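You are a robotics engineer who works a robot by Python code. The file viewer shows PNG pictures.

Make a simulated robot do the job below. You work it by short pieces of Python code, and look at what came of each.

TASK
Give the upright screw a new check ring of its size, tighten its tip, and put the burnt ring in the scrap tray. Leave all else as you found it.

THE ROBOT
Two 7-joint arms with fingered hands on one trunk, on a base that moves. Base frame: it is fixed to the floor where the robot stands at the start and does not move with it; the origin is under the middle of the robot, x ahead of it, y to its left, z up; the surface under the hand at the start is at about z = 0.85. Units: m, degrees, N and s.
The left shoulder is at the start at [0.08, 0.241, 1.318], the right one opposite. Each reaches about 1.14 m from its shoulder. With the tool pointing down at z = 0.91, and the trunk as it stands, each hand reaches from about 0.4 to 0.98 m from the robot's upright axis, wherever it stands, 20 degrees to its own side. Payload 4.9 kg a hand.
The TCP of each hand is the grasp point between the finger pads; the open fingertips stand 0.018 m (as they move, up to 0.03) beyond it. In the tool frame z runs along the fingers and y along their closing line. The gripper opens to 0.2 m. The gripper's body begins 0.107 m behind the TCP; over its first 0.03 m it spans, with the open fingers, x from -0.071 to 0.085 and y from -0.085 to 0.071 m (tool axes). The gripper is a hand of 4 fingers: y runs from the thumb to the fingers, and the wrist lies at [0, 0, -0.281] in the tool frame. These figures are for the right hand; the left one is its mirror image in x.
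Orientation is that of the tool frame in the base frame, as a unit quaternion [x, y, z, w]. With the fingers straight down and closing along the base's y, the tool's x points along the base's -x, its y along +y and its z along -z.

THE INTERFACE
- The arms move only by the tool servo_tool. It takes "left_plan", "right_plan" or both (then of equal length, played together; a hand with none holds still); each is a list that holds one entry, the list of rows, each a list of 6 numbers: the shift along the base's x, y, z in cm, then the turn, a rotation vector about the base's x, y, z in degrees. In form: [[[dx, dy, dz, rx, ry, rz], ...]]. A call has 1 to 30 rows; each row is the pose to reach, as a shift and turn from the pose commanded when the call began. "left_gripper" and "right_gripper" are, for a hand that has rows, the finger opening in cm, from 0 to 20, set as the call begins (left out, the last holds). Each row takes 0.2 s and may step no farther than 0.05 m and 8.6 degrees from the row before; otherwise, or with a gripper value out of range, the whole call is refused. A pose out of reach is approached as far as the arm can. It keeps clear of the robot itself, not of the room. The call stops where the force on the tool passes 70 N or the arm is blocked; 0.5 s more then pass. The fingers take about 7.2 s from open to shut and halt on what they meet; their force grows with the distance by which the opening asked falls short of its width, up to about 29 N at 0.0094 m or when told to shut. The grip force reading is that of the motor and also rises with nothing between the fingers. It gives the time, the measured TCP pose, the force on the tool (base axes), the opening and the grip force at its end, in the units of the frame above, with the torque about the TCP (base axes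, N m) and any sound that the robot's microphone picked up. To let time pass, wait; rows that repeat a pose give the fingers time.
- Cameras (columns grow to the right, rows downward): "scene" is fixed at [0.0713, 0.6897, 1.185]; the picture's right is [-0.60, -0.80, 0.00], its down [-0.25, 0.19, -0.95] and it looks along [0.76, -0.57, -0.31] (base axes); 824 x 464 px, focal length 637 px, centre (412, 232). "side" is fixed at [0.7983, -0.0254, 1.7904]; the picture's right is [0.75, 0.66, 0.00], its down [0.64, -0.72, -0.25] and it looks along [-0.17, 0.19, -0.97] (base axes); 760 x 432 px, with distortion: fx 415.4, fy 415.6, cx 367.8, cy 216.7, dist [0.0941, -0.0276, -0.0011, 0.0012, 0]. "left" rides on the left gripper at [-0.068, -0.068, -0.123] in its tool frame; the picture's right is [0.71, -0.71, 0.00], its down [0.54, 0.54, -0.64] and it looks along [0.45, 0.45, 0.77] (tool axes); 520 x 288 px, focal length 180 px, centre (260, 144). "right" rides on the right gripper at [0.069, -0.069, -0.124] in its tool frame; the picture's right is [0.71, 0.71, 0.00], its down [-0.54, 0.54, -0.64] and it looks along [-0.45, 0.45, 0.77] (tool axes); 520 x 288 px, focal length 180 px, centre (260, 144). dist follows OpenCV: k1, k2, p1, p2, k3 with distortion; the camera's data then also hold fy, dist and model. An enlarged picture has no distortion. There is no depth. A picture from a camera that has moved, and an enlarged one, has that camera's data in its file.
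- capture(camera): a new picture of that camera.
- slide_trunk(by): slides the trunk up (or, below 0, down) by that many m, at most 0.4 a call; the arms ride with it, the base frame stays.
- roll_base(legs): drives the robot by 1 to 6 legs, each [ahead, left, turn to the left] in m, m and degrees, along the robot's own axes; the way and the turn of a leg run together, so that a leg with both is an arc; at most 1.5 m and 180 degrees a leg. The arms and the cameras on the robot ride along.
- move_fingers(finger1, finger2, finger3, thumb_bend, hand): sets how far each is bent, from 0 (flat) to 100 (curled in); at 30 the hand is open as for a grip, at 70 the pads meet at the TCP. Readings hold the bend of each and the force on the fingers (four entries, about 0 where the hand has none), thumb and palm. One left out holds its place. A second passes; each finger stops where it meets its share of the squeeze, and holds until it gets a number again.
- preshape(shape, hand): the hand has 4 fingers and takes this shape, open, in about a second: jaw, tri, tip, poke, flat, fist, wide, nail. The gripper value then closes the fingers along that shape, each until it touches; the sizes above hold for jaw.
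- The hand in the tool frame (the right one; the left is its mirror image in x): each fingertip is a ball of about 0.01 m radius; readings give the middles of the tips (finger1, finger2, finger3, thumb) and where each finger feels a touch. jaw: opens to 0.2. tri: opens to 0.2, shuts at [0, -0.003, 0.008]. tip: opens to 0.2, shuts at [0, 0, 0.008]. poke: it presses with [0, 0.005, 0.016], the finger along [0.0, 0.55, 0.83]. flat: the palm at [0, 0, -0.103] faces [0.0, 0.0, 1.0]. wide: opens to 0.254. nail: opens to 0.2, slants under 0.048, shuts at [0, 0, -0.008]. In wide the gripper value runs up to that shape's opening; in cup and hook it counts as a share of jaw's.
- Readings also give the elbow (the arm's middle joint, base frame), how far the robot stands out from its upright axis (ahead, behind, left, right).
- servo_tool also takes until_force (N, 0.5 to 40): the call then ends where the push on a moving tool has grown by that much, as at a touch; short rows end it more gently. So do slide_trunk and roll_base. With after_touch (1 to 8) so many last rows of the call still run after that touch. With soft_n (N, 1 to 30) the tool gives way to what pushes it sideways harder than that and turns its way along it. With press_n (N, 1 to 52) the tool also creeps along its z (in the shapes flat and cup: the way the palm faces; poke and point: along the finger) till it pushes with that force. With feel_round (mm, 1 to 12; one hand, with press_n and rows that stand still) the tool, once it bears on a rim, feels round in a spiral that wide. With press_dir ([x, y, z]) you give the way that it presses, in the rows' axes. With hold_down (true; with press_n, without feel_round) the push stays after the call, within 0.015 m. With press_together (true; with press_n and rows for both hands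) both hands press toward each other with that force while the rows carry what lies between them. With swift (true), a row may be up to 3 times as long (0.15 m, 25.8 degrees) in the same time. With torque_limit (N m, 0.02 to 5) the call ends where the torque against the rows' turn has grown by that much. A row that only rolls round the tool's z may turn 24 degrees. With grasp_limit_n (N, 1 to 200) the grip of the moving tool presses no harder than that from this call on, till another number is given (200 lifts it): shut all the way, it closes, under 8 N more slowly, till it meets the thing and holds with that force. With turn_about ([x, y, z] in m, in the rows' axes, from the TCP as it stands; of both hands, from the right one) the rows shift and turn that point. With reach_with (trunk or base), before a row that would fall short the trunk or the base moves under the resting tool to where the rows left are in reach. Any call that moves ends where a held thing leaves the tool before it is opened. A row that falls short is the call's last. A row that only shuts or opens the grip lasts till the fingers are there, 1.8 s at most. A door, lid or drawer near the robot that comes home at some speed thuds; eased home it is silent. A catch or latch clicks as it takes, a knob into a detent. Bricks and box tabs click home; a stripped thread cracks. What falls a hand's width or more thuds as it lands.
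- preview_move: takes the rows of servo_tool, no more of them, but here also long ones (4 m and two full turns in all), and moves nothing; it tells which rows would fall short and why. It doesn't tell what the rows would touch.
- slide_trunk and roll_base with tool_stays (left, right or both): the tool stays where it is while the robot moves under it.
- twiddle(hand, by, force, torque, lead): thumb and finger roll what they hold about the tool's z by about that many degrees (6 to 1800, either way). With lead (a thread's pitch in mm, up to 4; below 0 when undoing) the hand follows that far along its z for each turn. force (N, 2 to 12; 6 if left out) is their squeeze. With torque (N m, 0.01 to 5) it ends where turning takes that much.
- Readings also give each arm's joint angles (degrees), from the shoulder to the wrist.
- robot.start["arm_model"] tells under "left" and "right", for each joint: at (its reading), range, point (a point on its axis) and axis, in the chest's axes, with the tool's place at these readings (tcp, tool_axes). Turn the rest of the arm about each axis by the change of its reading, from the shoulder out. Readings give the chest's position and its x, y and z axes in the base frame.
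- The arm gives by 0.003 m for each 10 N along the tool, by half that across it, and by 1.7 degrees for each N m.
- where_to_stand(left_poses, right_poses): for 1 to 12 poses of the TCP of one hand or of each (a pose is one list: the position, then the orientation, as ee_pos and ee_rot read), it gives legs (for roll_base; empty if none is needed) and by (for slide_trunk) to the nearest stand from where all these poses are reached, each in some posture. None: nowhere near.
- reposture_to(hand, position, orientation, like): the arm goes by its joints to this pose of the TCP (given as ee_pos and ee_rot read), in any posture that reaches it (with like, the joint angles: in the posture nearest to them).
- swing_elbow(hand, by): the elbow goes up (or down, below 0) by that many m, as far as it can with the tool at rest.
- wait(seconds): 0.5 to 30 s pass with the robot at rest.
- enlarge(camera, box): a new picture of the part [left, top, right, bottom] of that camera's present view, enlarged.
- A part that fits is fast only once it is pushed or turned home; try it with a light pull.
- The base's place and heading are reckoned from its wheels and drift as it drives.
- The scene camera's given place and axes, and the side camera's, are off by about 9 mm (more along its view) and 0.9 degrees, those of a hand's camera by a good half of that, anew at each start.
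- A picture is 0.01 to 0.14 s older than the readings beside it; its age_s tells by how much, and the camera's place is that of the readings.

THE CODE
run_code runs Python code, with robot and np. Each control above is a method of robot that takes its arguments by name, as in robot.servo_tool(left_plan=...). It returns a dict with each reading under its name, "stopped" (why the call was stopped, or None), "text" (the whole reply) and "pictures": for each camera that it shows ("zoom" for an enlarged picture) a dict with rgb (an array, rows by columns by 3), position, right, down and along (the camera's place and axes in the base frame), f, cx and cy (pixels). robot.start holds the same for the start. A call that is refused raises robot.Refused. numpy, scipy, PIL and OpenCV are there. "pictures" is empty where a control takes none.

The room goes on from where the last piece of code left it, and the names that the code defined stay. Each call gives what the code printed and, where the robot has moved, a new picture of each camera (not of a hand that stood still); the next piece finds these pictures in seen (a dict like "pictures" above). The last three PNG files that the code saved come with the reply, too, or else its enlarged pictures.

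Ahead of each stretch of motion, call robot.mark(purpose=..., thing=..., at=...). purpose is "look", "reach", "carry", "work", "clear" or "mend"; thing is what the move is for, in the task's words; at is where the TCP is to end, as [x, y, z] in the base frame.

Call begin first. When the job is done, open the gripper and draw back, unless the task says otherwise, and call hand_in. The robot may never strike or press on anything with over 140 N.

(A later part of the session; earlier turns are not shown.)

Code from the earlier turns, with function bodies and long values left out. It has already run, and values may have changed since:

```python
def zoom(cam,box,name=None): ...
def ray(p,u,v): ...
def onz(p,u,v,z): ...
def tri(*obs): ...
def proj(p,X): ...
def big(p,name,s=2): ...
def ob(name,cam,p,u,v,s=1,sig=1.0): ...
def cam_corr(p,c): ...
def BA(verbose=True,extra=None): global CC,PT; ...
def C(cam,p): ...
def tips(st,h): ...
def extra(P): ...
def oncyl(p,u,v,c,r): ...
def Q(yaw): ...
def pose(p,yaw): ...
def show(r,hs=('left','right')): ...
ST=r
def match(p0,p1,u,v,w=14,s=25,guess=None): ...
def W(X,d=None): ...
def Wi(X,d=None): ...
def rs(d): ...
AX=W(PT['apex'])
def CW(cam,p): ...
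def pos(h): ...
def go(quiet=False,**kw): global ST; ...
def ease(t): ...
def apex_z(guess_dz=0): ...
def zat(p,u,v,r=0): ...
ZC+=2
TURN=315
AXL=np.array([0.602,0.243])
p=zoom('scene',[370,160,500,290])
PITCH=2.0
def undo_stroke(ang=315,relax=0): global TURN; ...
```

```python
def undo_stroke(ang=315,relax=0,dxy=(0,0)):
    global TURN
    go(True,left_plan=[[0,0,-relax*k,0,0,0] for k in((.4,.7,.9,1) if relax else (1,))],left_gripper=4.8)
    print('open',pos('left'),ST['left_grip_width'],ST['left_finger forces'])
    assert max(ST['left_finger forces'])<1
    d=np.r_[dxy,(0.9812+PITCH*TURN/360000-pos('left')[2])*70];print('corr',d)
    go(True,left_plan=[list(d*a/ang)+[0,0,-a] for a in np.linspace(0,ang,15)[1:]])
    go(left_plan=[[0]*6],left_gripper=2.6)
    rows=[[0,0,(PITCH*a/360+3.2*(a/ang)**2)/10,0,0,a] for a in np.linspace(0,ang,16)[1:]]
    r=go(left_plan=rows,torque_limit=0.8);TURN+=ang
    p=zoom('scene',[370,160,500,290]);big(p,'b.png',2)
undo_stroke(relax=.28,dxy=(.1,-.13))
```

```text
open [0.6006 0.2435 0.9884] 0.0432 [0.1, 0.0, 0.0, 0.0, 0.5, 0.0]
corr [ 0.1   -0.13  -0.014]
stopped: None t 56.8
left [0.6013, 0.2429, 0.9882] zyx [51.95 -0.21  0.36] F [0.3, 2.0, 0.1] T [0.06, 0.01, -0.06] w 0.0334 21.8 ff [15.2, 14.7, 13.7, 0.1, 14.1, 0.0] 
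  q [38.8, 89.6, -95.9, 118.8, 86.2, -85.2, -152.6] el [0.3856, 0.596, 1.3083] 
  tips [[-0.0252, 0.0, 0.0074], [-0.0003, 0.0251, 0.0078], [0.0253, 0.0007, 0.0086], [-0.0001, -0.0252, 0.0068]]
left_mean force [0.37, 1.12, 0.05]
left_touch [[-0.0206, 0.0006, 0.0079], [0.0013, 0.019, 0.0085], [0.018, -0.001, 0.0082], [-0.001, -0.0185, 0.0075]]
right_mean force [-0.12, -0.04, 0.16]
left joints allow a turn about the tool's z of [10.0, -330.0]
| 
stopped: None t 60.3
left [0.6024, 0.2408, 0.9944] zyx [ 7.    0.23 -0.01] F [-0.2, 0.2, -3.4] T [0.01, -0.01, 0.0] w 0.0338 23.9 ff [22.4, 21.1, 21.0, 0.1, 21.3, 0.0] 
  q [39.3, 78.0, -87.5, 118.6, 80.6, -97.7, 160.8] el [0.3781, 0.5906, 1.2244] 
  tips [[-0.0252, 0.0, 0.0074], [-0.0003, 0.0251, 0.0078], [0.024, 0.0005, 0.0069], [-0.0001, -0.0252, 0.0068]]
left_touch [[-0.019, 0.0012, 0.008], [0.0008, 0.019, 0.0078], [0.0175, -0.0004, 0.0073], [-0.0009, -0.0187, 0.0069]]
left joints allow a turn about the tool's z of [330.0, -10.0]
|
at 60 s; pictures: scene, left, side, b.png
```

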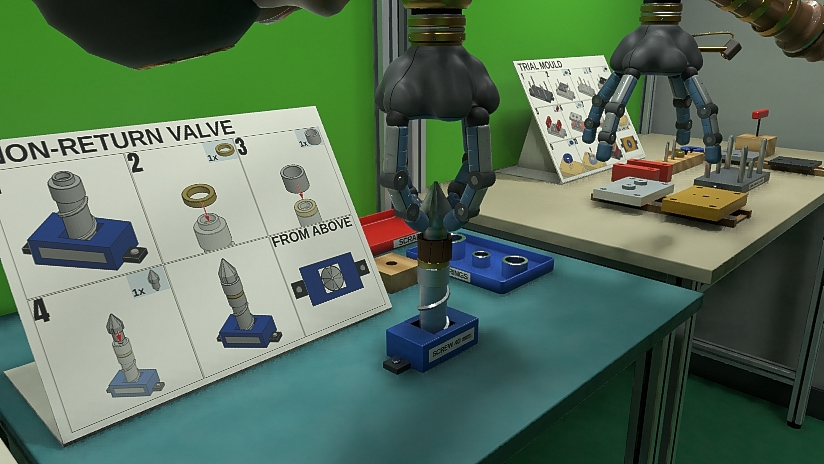

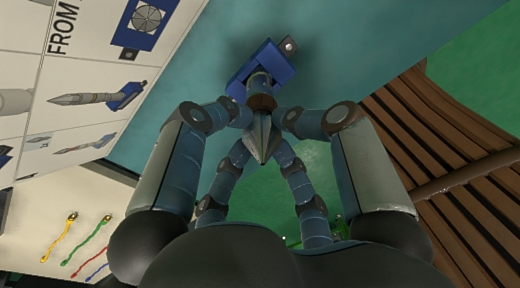

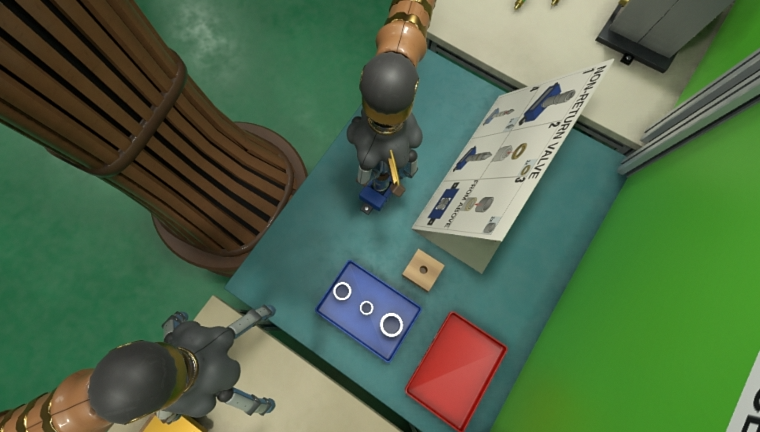

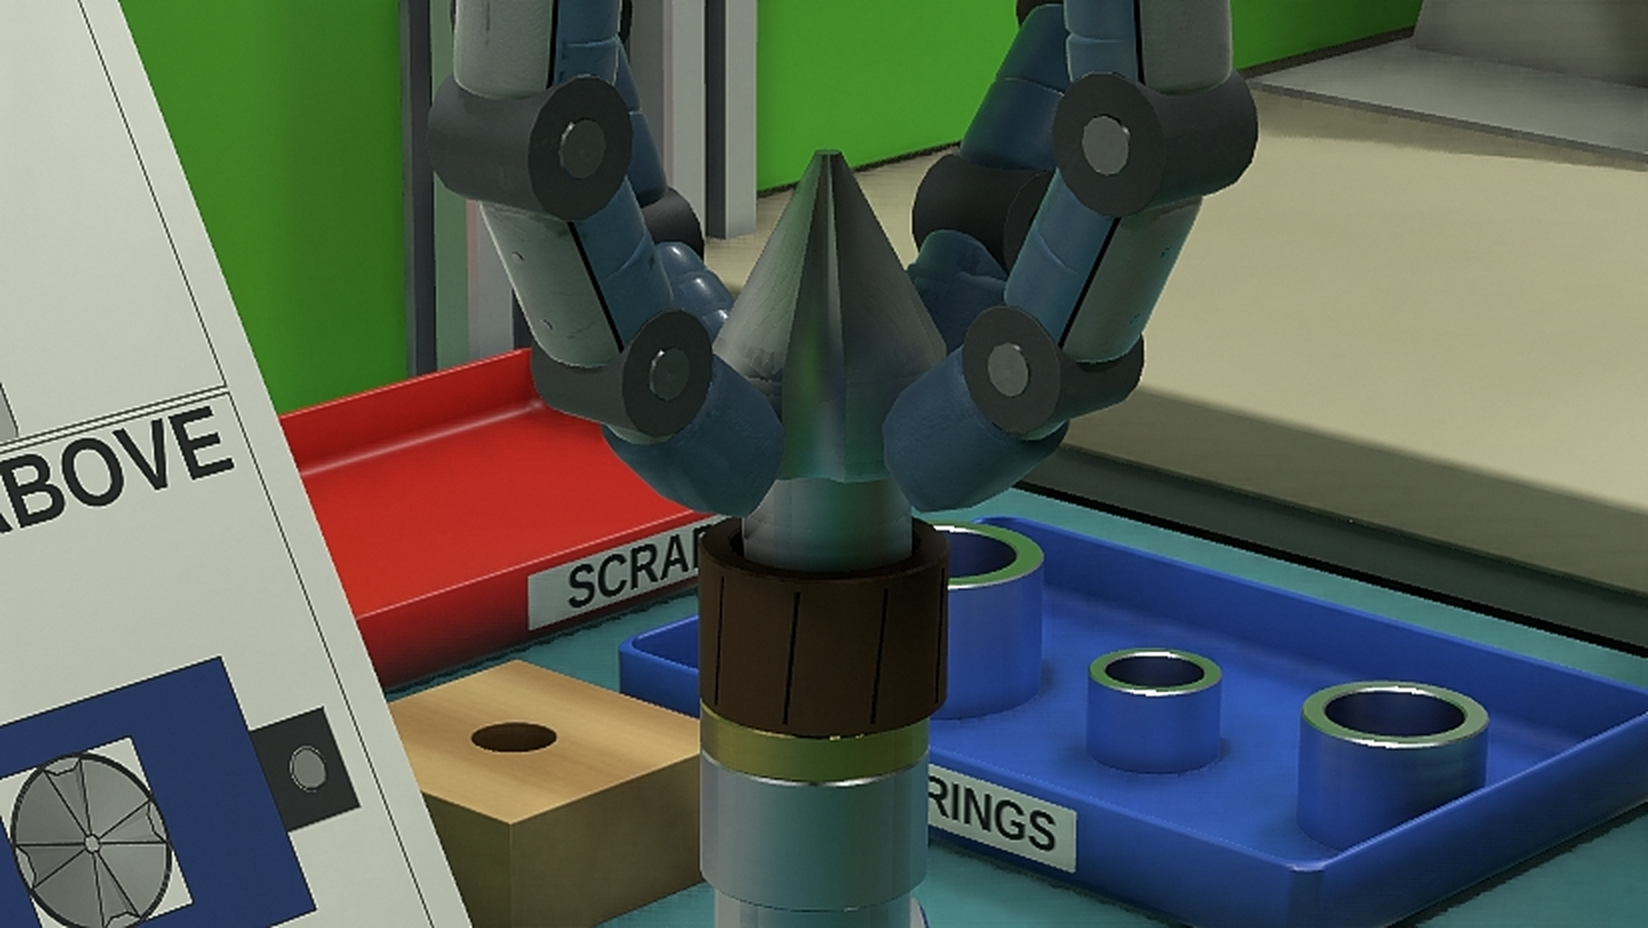

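```python
OUT=dict(ST);lout=zoom('left',[200,50,325,190]);sout=zoom('scene',[370,160,500,290]);sdout=zoom('side',[340,145,420,220])
robot.mark(purpose='carry',thing='tip of the upright screw',at=[0.575,0.53,1.04])
r=go(left_plan=[[0,0,z,0,0,0] for z in (.4,1,1.8,2.7,3.6,4.2)])
UP=dict(ST)
sup=zoom('scene',[370,140,500,280]);big(sup,'b.png',2)
lup=zoom('left',[200,50,325,190]);big(lup,'a.png',3)
```

```text
stopped: None t 62.6
left [0.6008, 0.2421, 1.0351] zyx [ 6.65  0.23 -0.01] F [1.1, 0.3, -3.6] T [0.0, -0.02, 0.01] w 0.0338 24.2 ff [22.4, 21.0, 20.9, 0.0, 21.2, 0.0] 
  q [38.8, 80.8, -83.6, 119.0, 84.9, -99.9, 161.3] el [0.3838, 0.594, 1.252] 
  tips [[-0.0252, 0.0, 0.0074], [-0.0003, 0.0251, 0.0078], [0.024, 0.0005, 0.0069], [-0.0001, -0.0252, 0.0068]]
left_touch [[-0.0188, 0.0014, 0.0077], [0.0013, 0.0195, 0.0079], [0.0179, -0.0011, 0.0068], [-0.001, -0.0183, 0.0069]]
left joints allow a turn about the tool's z of [330.0, -10.0]
|
at 63 s; pictures: scene, left, side, b.png, a.png
```

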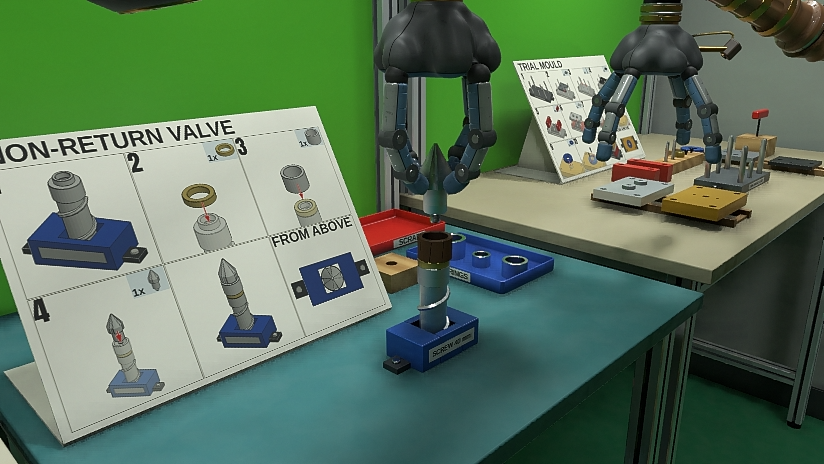

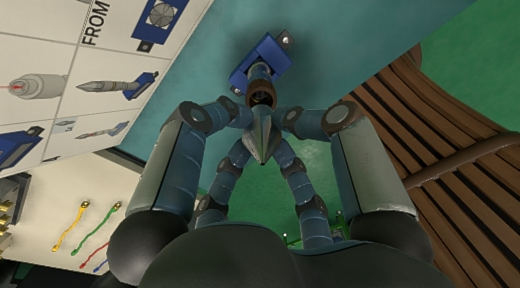

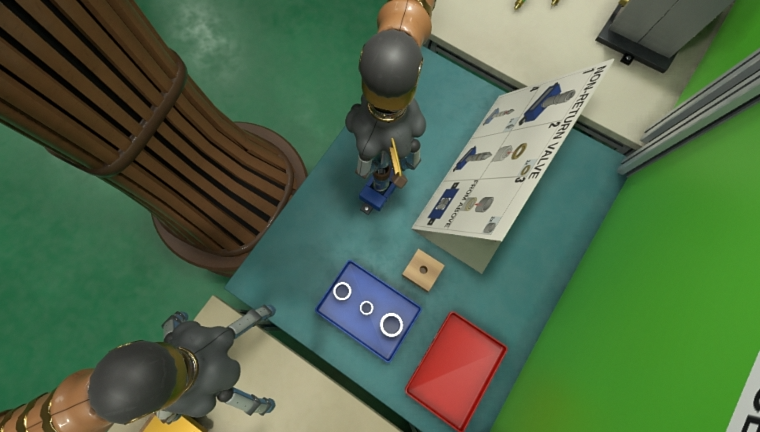

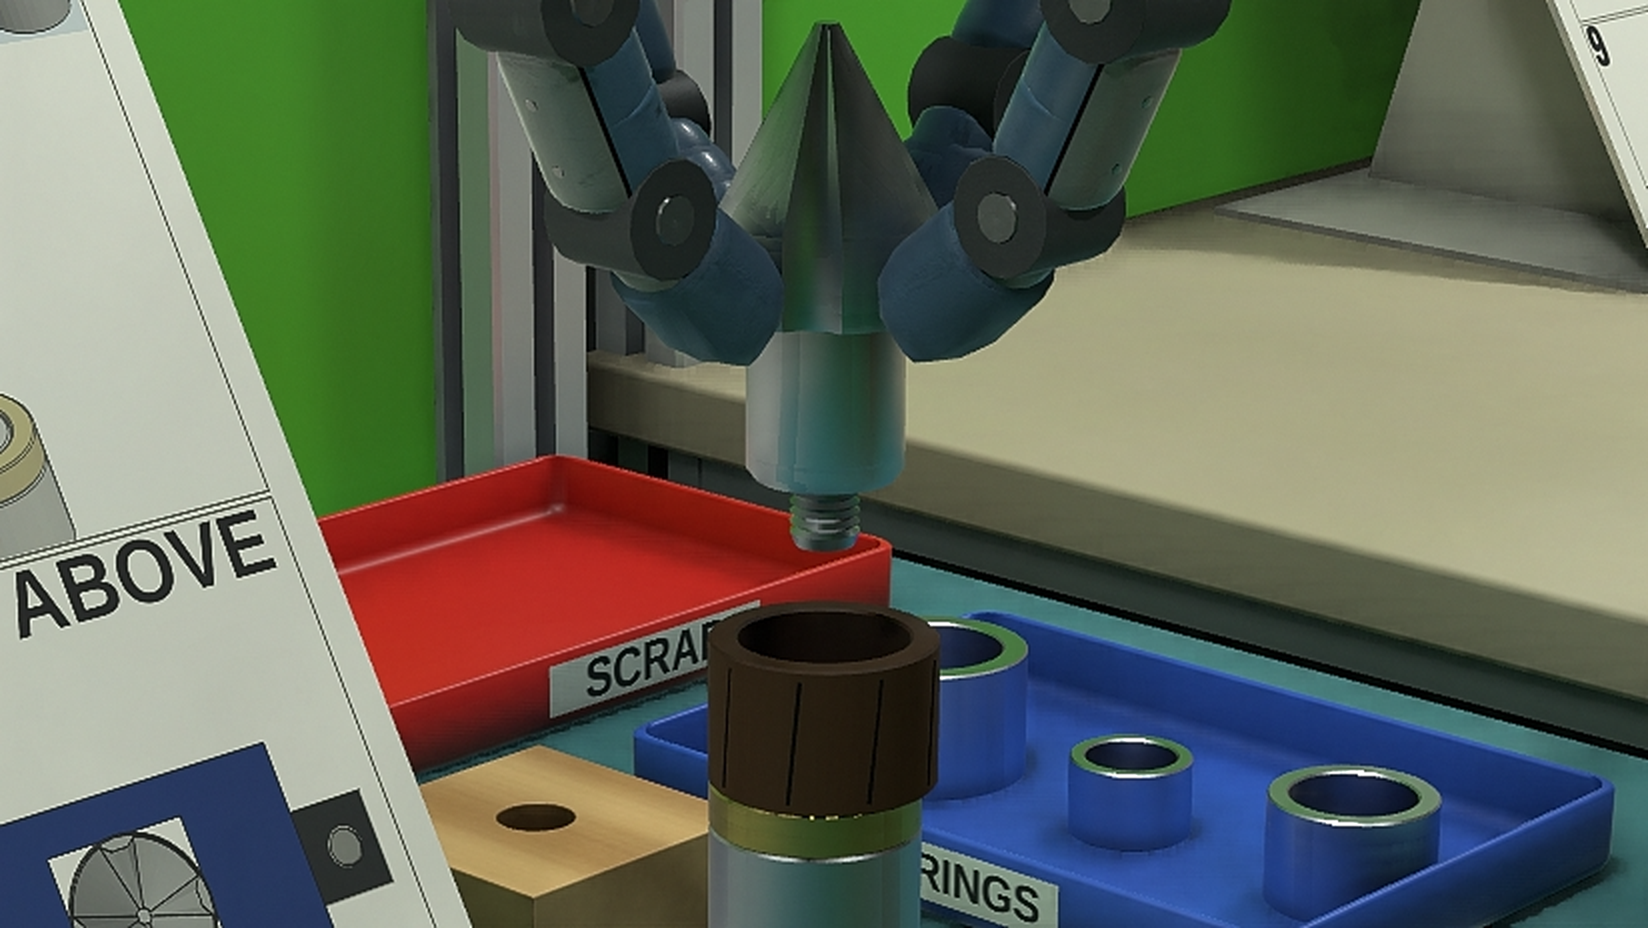

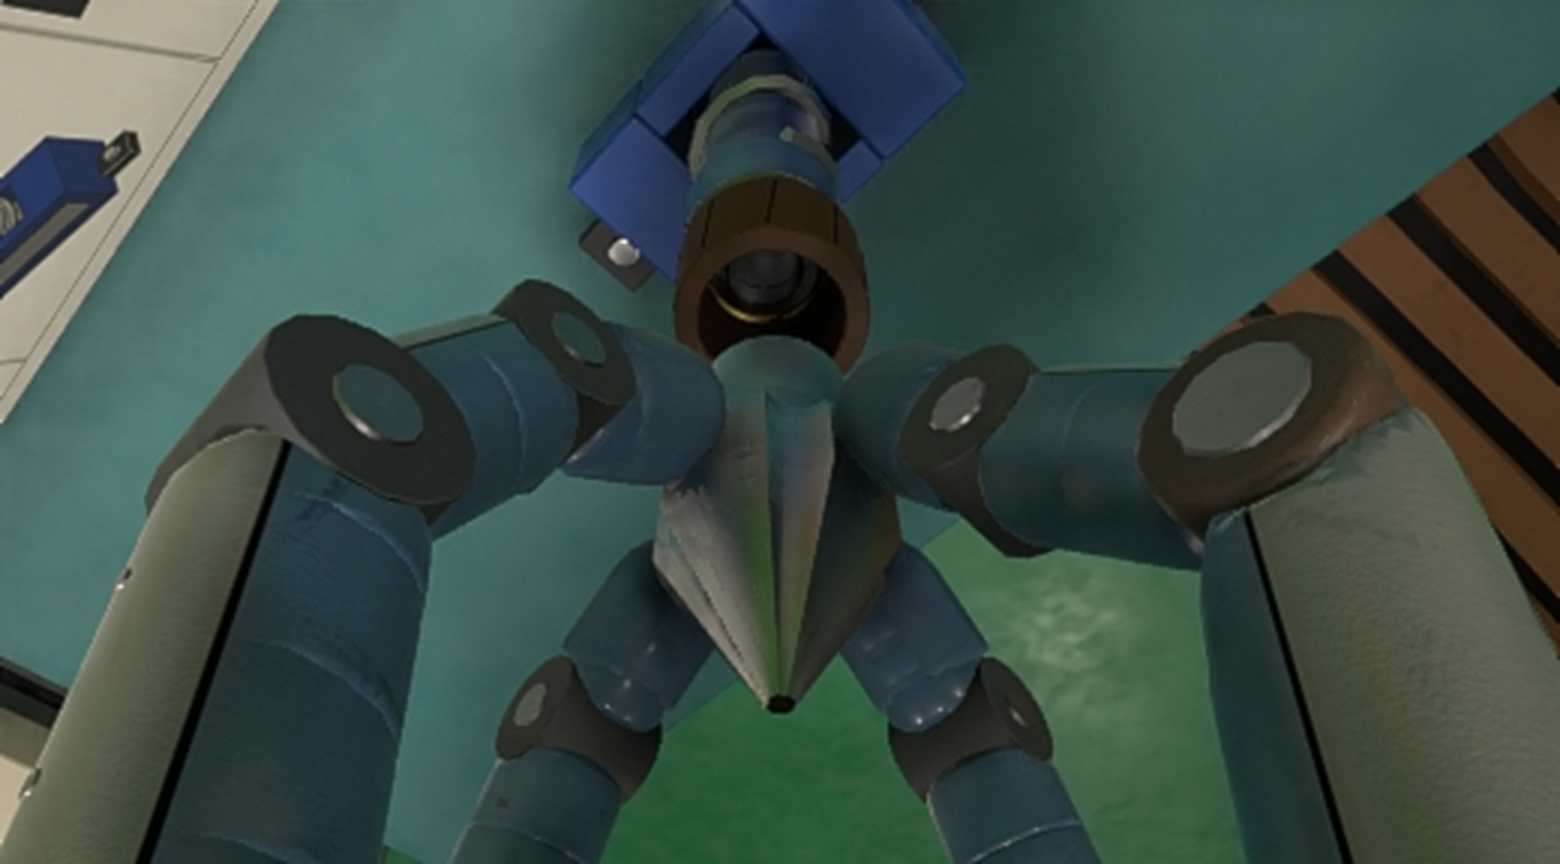

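```python
robot.mark(purpose='reach',thing='burnt ring',at=[0.601,0.242,0.962])
r=robot.preshape(shape='tip',hand='right');ST={**ST,**r};show(r,['right'])
sd=C('side',zoom('side',[0,0,760,432]))
print('back edge',onz(sd,630,175,.82),onz(sd,508,425,.82))
d=(np.array([.601,.242,1.0])-pos('right'))*100
dl=(np.array([.65,.50,1.05])-pos('left'))*100
d2=(np.array([.98,.025,.85])-pos('right'))*100
print(robot.preview_move(left_plan=[[list(dl)+[0,0,0]]*2],right_plan=[[list(d)+[0,0,-18],list(d2)+[0,0,-18]]])['text'])
```

```text
stopped: None t 63.5
right [0.6398, -0.2314, 1.0149] zyx [-0.23  0.   -0.  ] F [-0.3, 0.7, 0.7] T [0.03, 0.06, 0.0] w 0.1997 0.0 ff [0.0, 0.0, 0.1, 0.0, 0.0, 0.0] 
  q [78.5, 65.8, -79.5, 132.1, 77.7, -113.3, -26.4] el [0.4245, -0.5551, 1.1396] 
  tips [[0.1448, -0.0001, -0.0121], [0.0009, 0.109, 0.008], [-0.1446, 0.0001, -0.0138], [-0.0007, -0.1097, 0.0072]]
left_touch [[-0.0186, 0.0009, 0.0083], [0.0015, 0.0186, 0.0086], [0.0184, -0.0004, 0.0075], [-0.0014, -0.0186, 0.0076]]
| 
back edge [1.0127 0.6574 0.82  ] [1.1239 0.0178 0.82  ]
every row is in reach
left fingertips at the last pose, as now bent (base frame): [[0.676, 0.503, 1.043], [0.648, 0.525, 1.043], [0.627, 0.497, 1.044], [0.654, 0.475, 1.044]]
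right fingertips at the last pose, as now bent (base frame): [[0.84, 0.072, 0.864], [1.012, 0.13, 0.843], [1.116, -0.019, 0.864], [0.944, -0.078, 0.843]]
at 63 s; pictures: scene, side, 093_zoom.png
```

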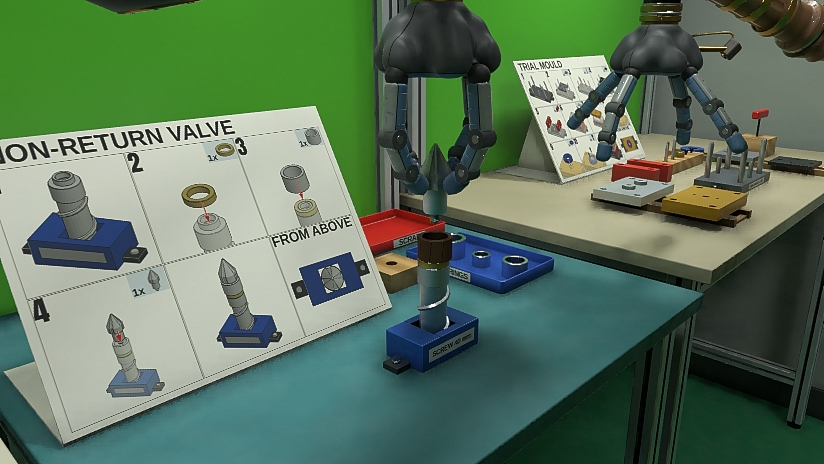

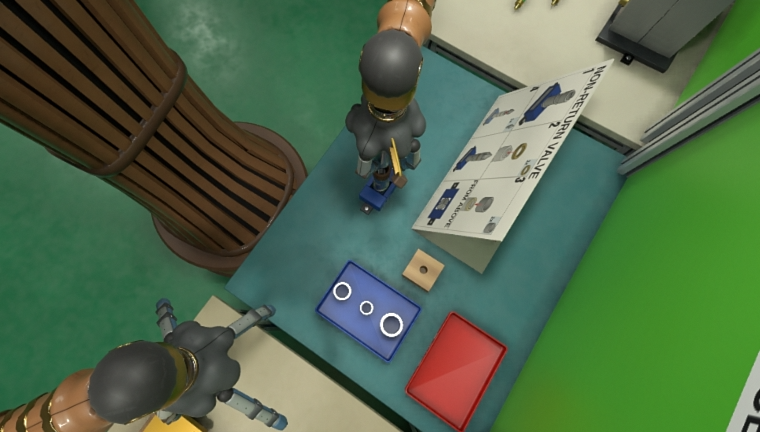

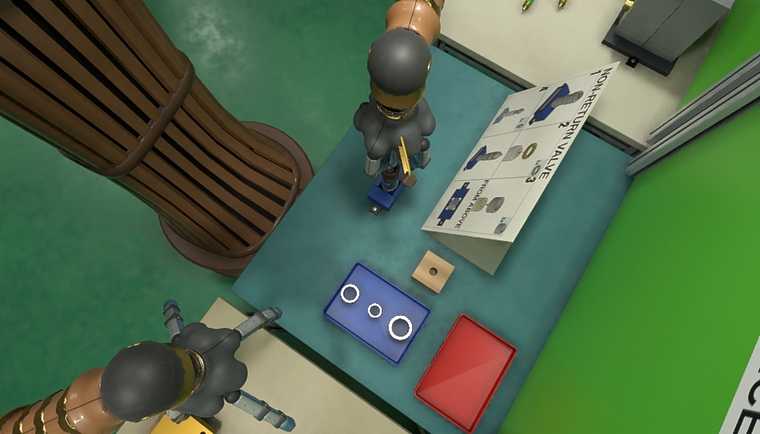

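```python
N=26;L=[];Rr=[]
d=(np.array([.601,.242,.985])-pos('right'))*100
DL=dl.copy()
for i in range(1,N+1):
    t=i/N;a=ease(min(1,t/.55));b=ease(min(1,t/.9));c=ease(np.clip((t-.72)/.28,0,1))
    L.append([DL[0]*a,DL[1]*a,DL[2]*ease(min(1,t/.2)),0,0,0]);Rr.append([d[0]*b,d[1]*b,d[2]*c,0,0,-20*b])
r=go(left_plan=L,right_plan=Rr,right_gripper=6)
ra=zoom('right',[200,50,325,190]);big(ra,'a.png',3)
sa=zoom('scene',[370,180,500,290]);big(sa,'b.png',2)
RT=np.r_[AX[:2],.963]
print(proj(CW('right',ra),RT)*3,[ (proj(CW('right',ra),t)*3).round() for t in tips(ST,'right')])
print(proj(CW('scene',sa),RT)*2,[ (proj(CW('scene',sa),t)*2).round() for t in tips(ST,'right')])
```

```text
stopped: None t 69.8
left [0.6499, 0.4987, 1.0522] zyx [ 7.   -0.21  0.24] F [-0.3, 0.6, -3.7] T [0.01, -0.05, 0.01] w 0.0338 23.5 ff [21.9, 20.7, 21.3, 0.1, 20.6, 0.1] 
  q [56.6, 86.0, -84.3, 102.9, 86.8, -96.3, 128.4] el [0.2713, 0.6726, 1.2907] 
  tips [[-0.0252, 0.0, 0.0074], [-0.0003, 0.0251, 0.0078], [0.024, 0.0005, 0.0069], [-0.0001, -0.0252, 0.0068]]
right [0.5996, 0.2429, 0.9847] zyx [-20.15  -0.25   0.07] F [-0.2, -0.4, -0.2] T [-0.01, 0.02, 0.01] w 0.0594 0.1 ff [0.0, 0.1, 0.0, 0.0, 0.1, 0.0] 
  q [15.7, 80.6, -88.5, 105.4, 80.9, -93.8, 33.9] el [0.6496, -0.169, 1.2473] 
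  tips [[0.1458, 0.0002, -0.0132], [0.0002, 0.0384, 0.008], [-0.1461, -0.0005, -0.0129], [-0.0002, -0.0401, 0.0075]]
left_touch [[-0.0185, 0.0012, 0.0089], [0.0009, 0.0195, 0.0079], [0.0176, -0.0006, 0.0071], [-0.0008, -0.0191, 0.0072]]
left joints allow a turn about the tool's z of [300.0, -40.0]
right joints allow a turn about the tool's z of [140.0, -200.0]
| 
[728.9633 428.2907] [array([2162., -554.]), array([908., 611.]), array([197., 981.]), array([512., 292.])]
[815.485  471.8416] [array([1288.,  570.]), array([545., 406.]), array([503., -11.]), array([1098.,  347.])]
at 70 s; pictures: scene, right, left, side, a.png, b.png
```

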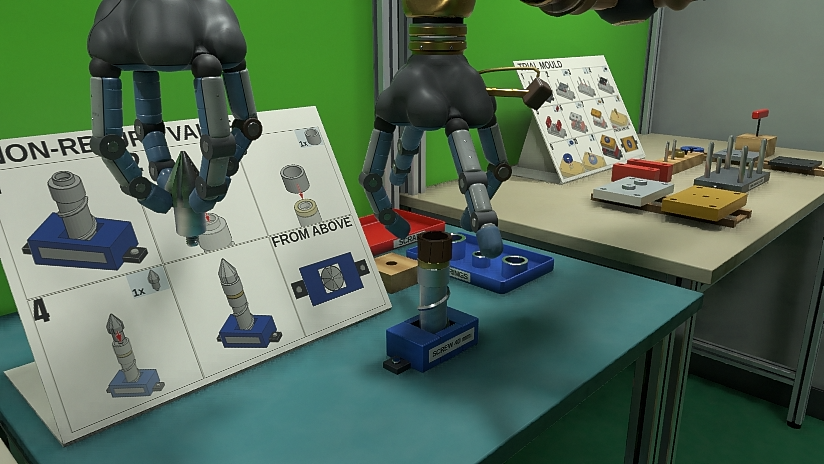

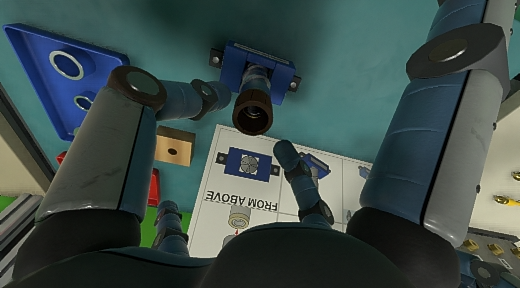

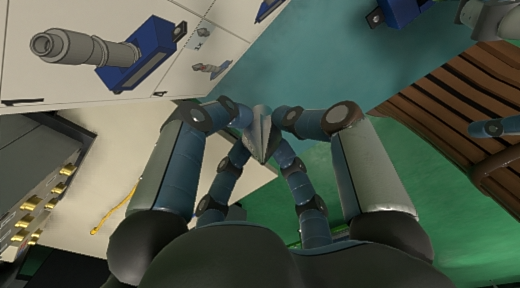

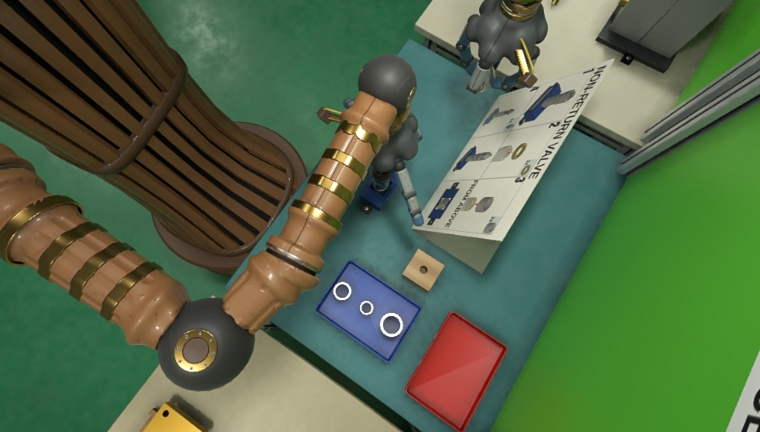

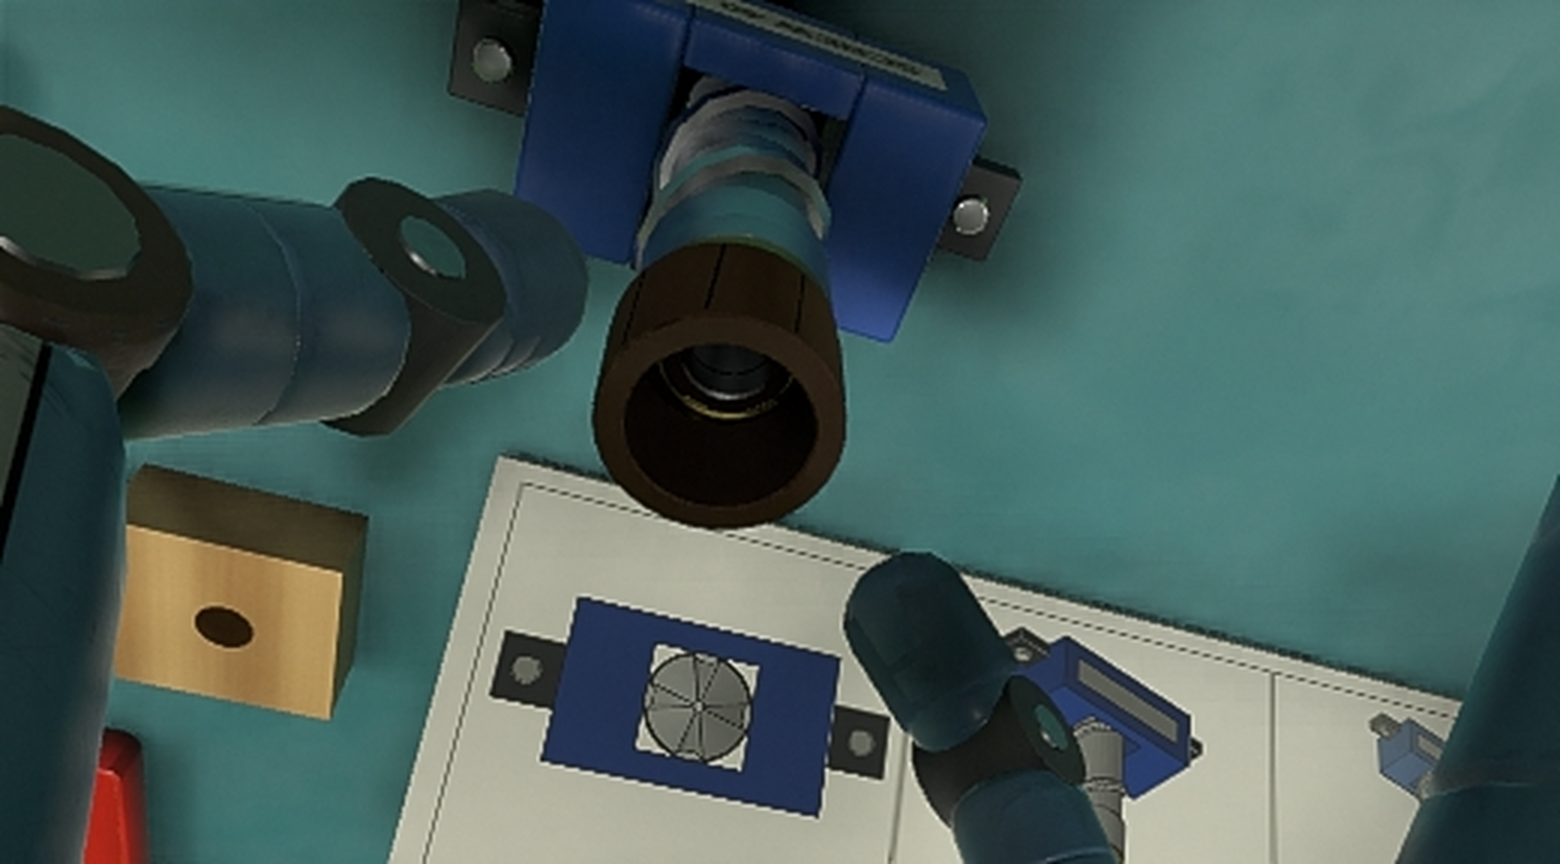

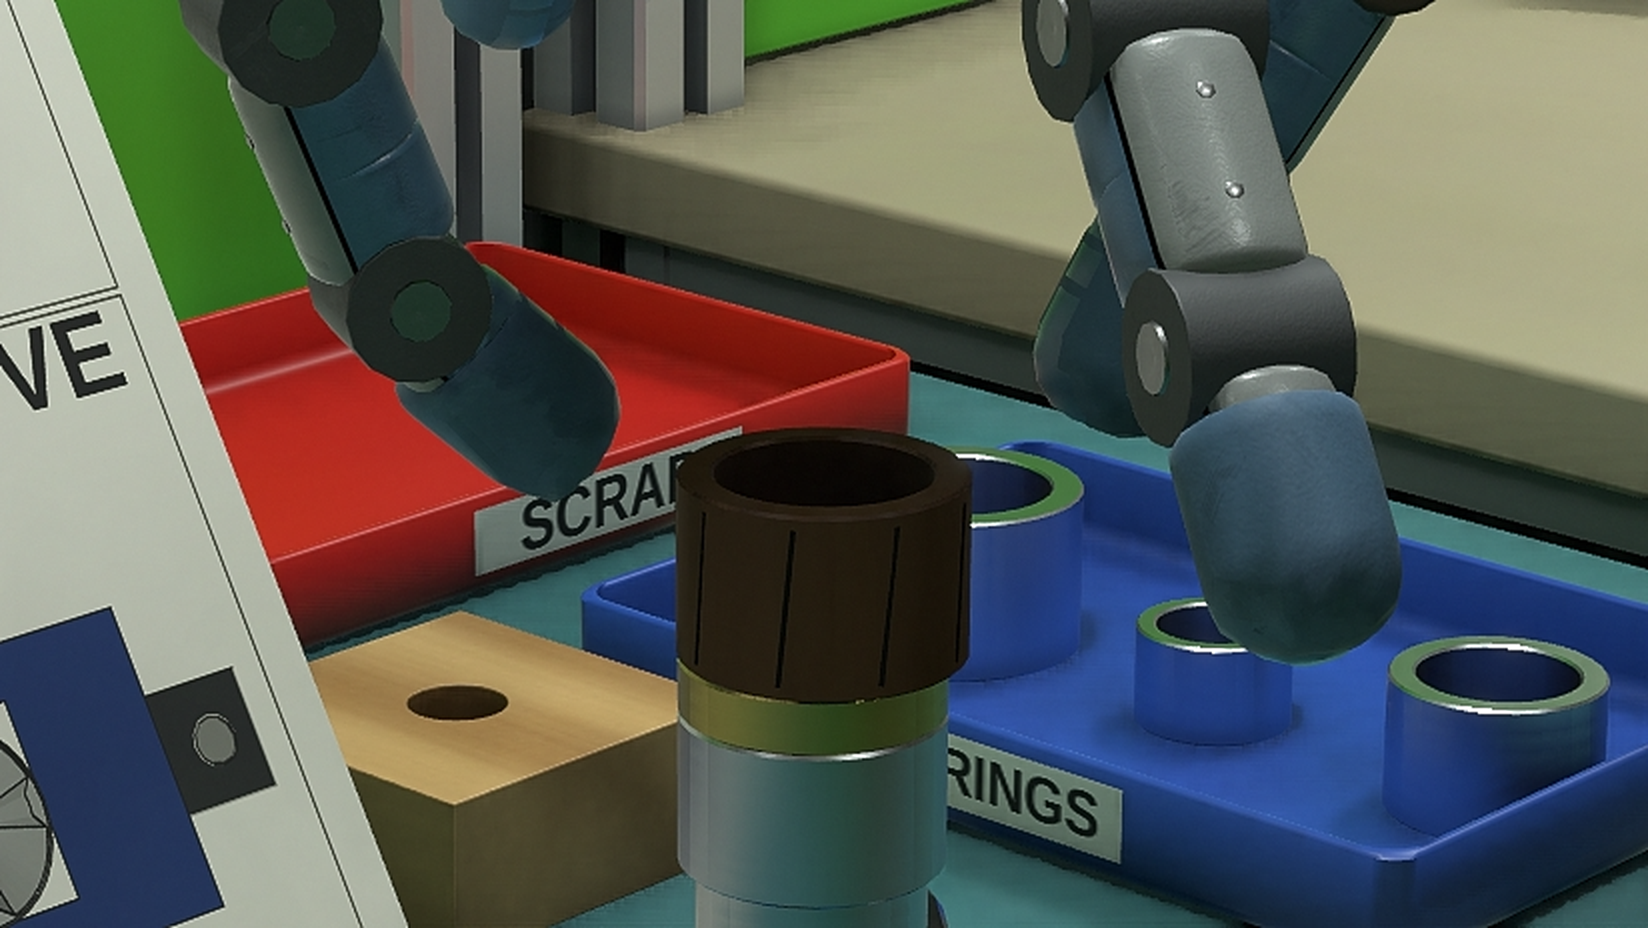

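```python
r=go(True,right_plan=[[.15*ease(t),-.15*ease(t),-2.2*ease(t),0,0,0] for t in (.25,.5,.75,1)],right_gripper=5)
r=go(right_plan=[[0]*6],right_gripper=2.8,grasp_limit_n=15)
GB=dict(ST)
rb=zoom('right',[200,50,325,190]);big(rb,'a.png',3)
sb=zoom('scene',[370,180,500,290]);big(sb,'b.png',2)
```

```text
stopped: None t 72.1
right [0.6019, 0.2422, 0.9631] zyx [-20.15  -0.25   0.07] F [-0.2, -0.6, -0.6] T [-0.01, 0.02, 0.02] w 0.0401 14.7 ff [0.0, 11.3, 0.0, 0.0, 11.5, 0.0] 
  q [16.0, 79.1, -89.9, 104.9, 79.0, -92.8, 33.4] el [0.6486, -0.1732, 1.2356] 
  tips [[0.1319, -0.0001, -0.0038], [0.0001, 0.0258, 0.0074], [-0.1313, -0.0006, -0.0032], [-0.0002, -0.028, 0.007]]
left_mean force [0.19, -0.18, -3.48]
left_touch [[-0.0196, 0.0015, 0.0084], [0.0004, 0.0195, 0.0085], [0.0174, -0.0016, 0.0068], [-0.0011, -0.0191, 0.0069]]
right_mean force [-0.06, 0.22, 0.08]
right_touch [None, [-0.002, 0.0188, 0.0068], None, [-0.0013, -0.0215, 0.0063]]
right joints allow a turn about the tool's z of [140.0, -200.0]
|
at 72 s; pictures: scene, right, side, a.png, b.png
```

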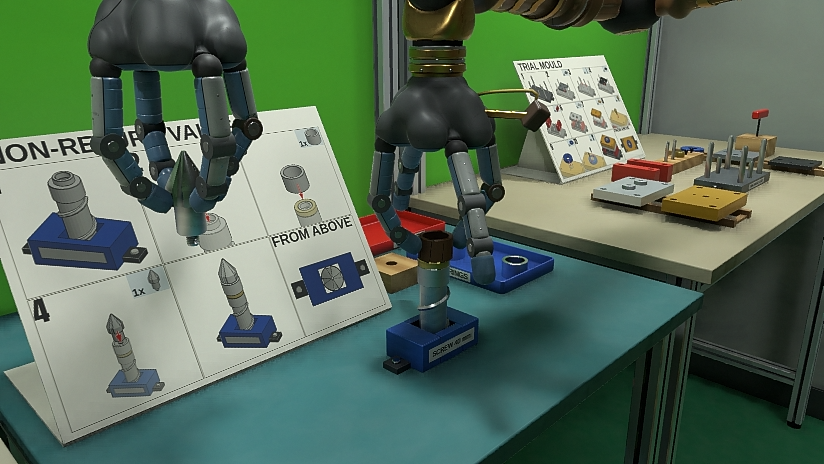

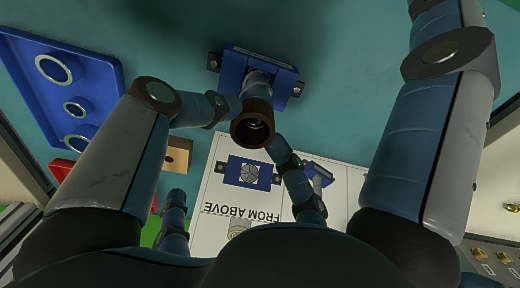

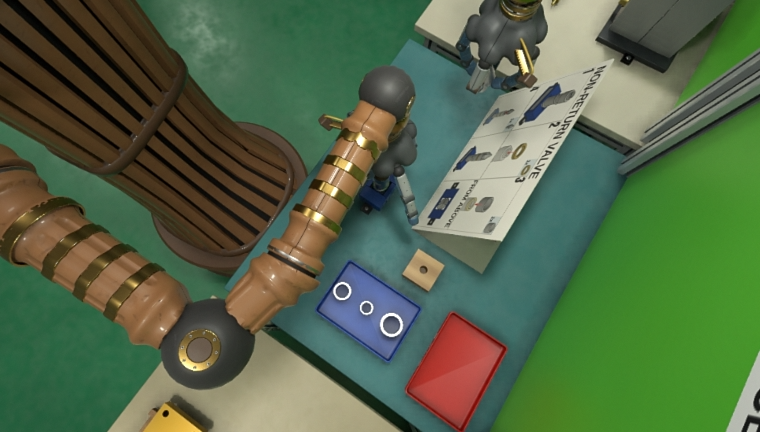

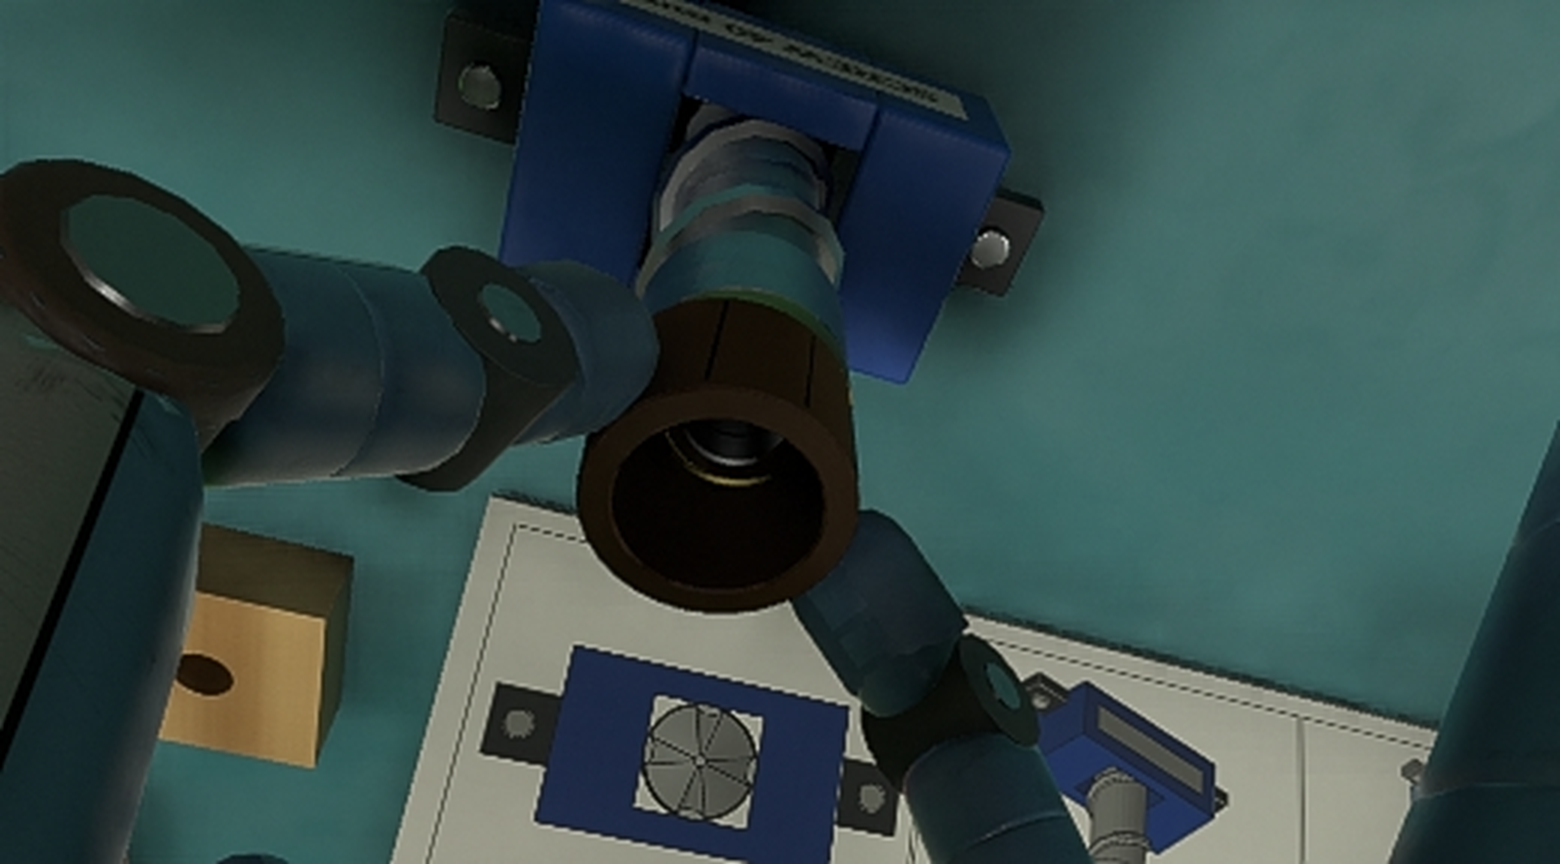

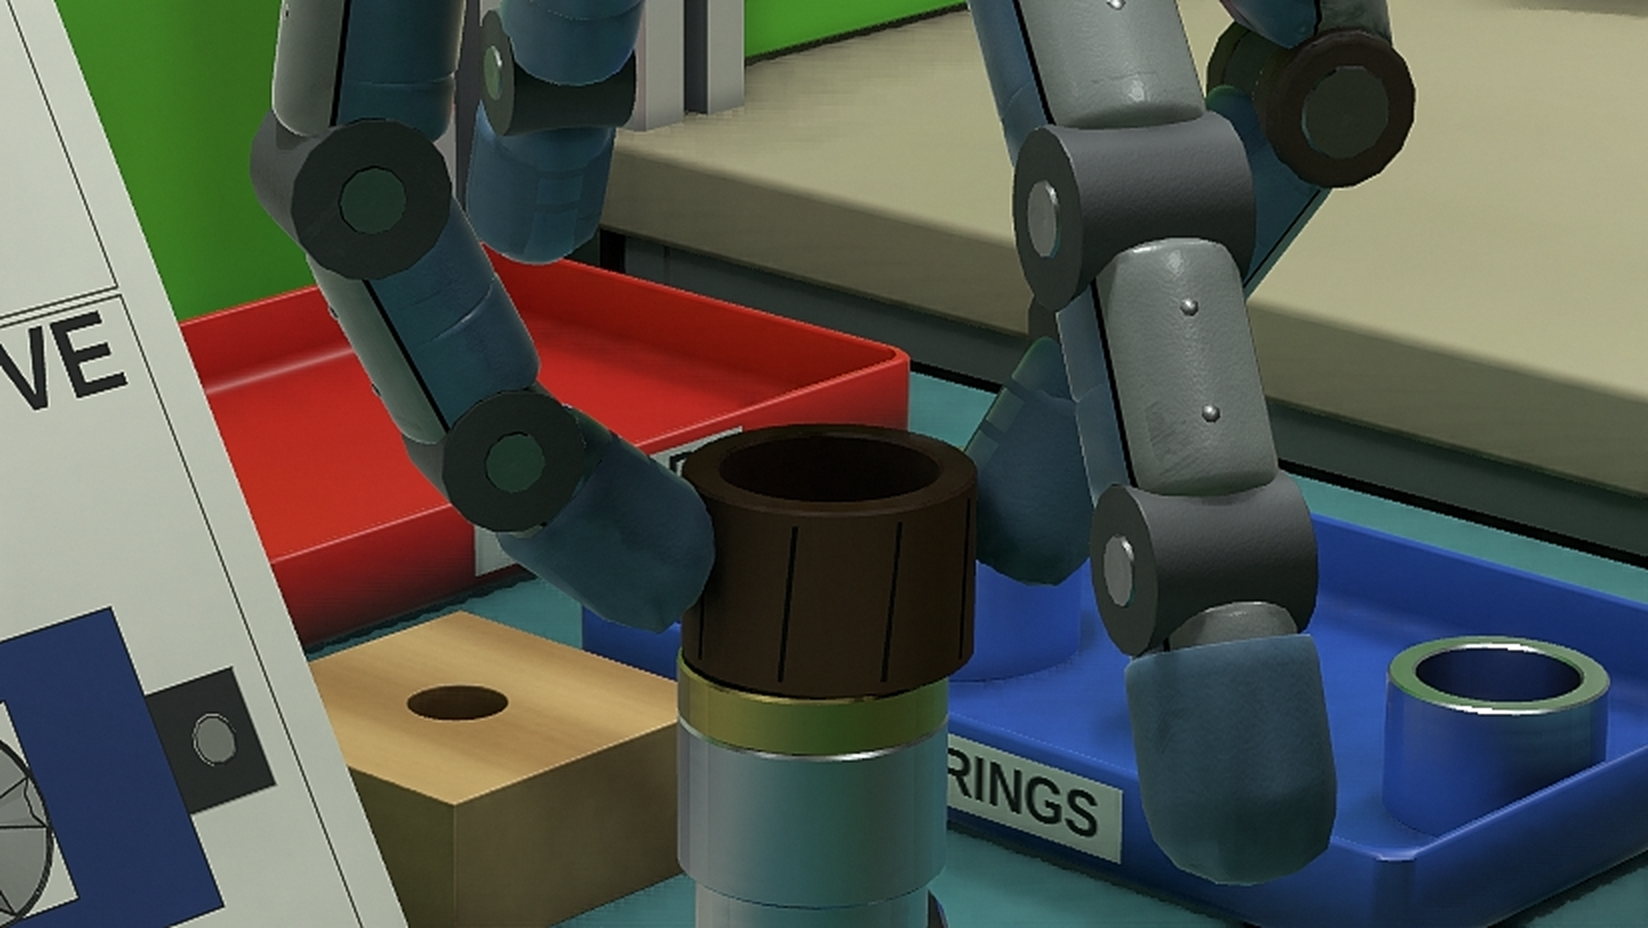

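```python
from scipy.interpolate import PchipInterpolator
def path(h,wps,N,yaw=0,yawspan=(.1,.85),w=None):
    P=np.array([pos(h)]+wps);seg=np.linalg.norm(np.diff(P,axis=0),axis=1)*(1 if w is None else np.array(w))
    s=np.r_[0,np.cumsum(seg)];s/=s[-1];f=PchipInterpolator(s,P)
    rows=[]
    for i in range(1,N+1):
        t=i/N;u=.75*ease(t)+.25*t
        rows.append(list((f(u)-P[0])*100)+[0,0,yaw*ease(np.clip((t-yawspan[0])/(yawspan[1]-yawspan[0]),0,1))])
    return rows
robot.mark(purpose='carry',thing='burnt ring',at=[0.985,0.04,0.849])
p0=pos('right')
rows=path('right',[[p0[0],p0[1],.985],[.66,.125,.99],[.80,.05,.96],[.985,.04,.905],[.985,.04,.857]],24,yaw=-50,w=[2,1,1,1,1.6])
print(np.linalg.norm(np.diff(np.array(rows)[:,:3],axis=0),axis=1).max())
pv=robot.preview_move(right_plan=[[[float(x) for x in q] for q in rows]]);print(pv['text'])
if 'every row is in reach' in pv['text']:
    r=go(right_plan=rows)
rc=zoom('right',[140,20,385,230]);big(rc,'a.png',3)
sc=zoom('scene',[330,180,470,290]);big(sc,'b.png',2)
sdc=zoom('side',[345,150,415,222]);big(sdc,'c.png',2)
```

```text
4.271825830278563
every row is in reach
right fingertips at the last pose, as now bent (base frame): [[0.939, 0.164, 0.86], [1.008, 0.049, 0.851], [1.029, -0.084, 0.861], [0.957, 0.03, 0.851]]
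stopped: stopped in row 10 (right hand): the held thing left the tool; the commanded pose is now the measured one t 74.5
right [0.6925, 0.0992, 0.9866] zyx [-37.45   0.11   0.04] F [-0.3, 0.3, -0.2] T [0.01, 0.01, 0.05] w 0.0242 0.0 ff [0.0, 0.0, 0.0, 0.0, 0.0, 0.0] 
  q [34.7, 80.3, -88.5, 109.7, 81.2, -94.4, 36.6] el [0.638, -0.3162, 1.2431] 
  tips [[0.1431, 0.0002, -0.0102], [-0.0002, 0.0173, 0.0052], [-0.1431, 0.0002, -0.01], [-0.0004, -0.0214, 0.0061]]
left_touch [[-0.0188, 0.0011, 0.0084], [0.0006, 0.0192, 0.0074], [0.0183, -0.0011, 0.0074], [-0.0014, -0.0184, 0.0071]]
right joints allow a turn about the tool's z of [140.0, -200.0]
heard thud
stopped in row 10 (right hand) the held thing left the tool; the commanded pose is now the measured one
|
at 74 s; pictures: scene, right, side, a.png, b.png, c.png
```

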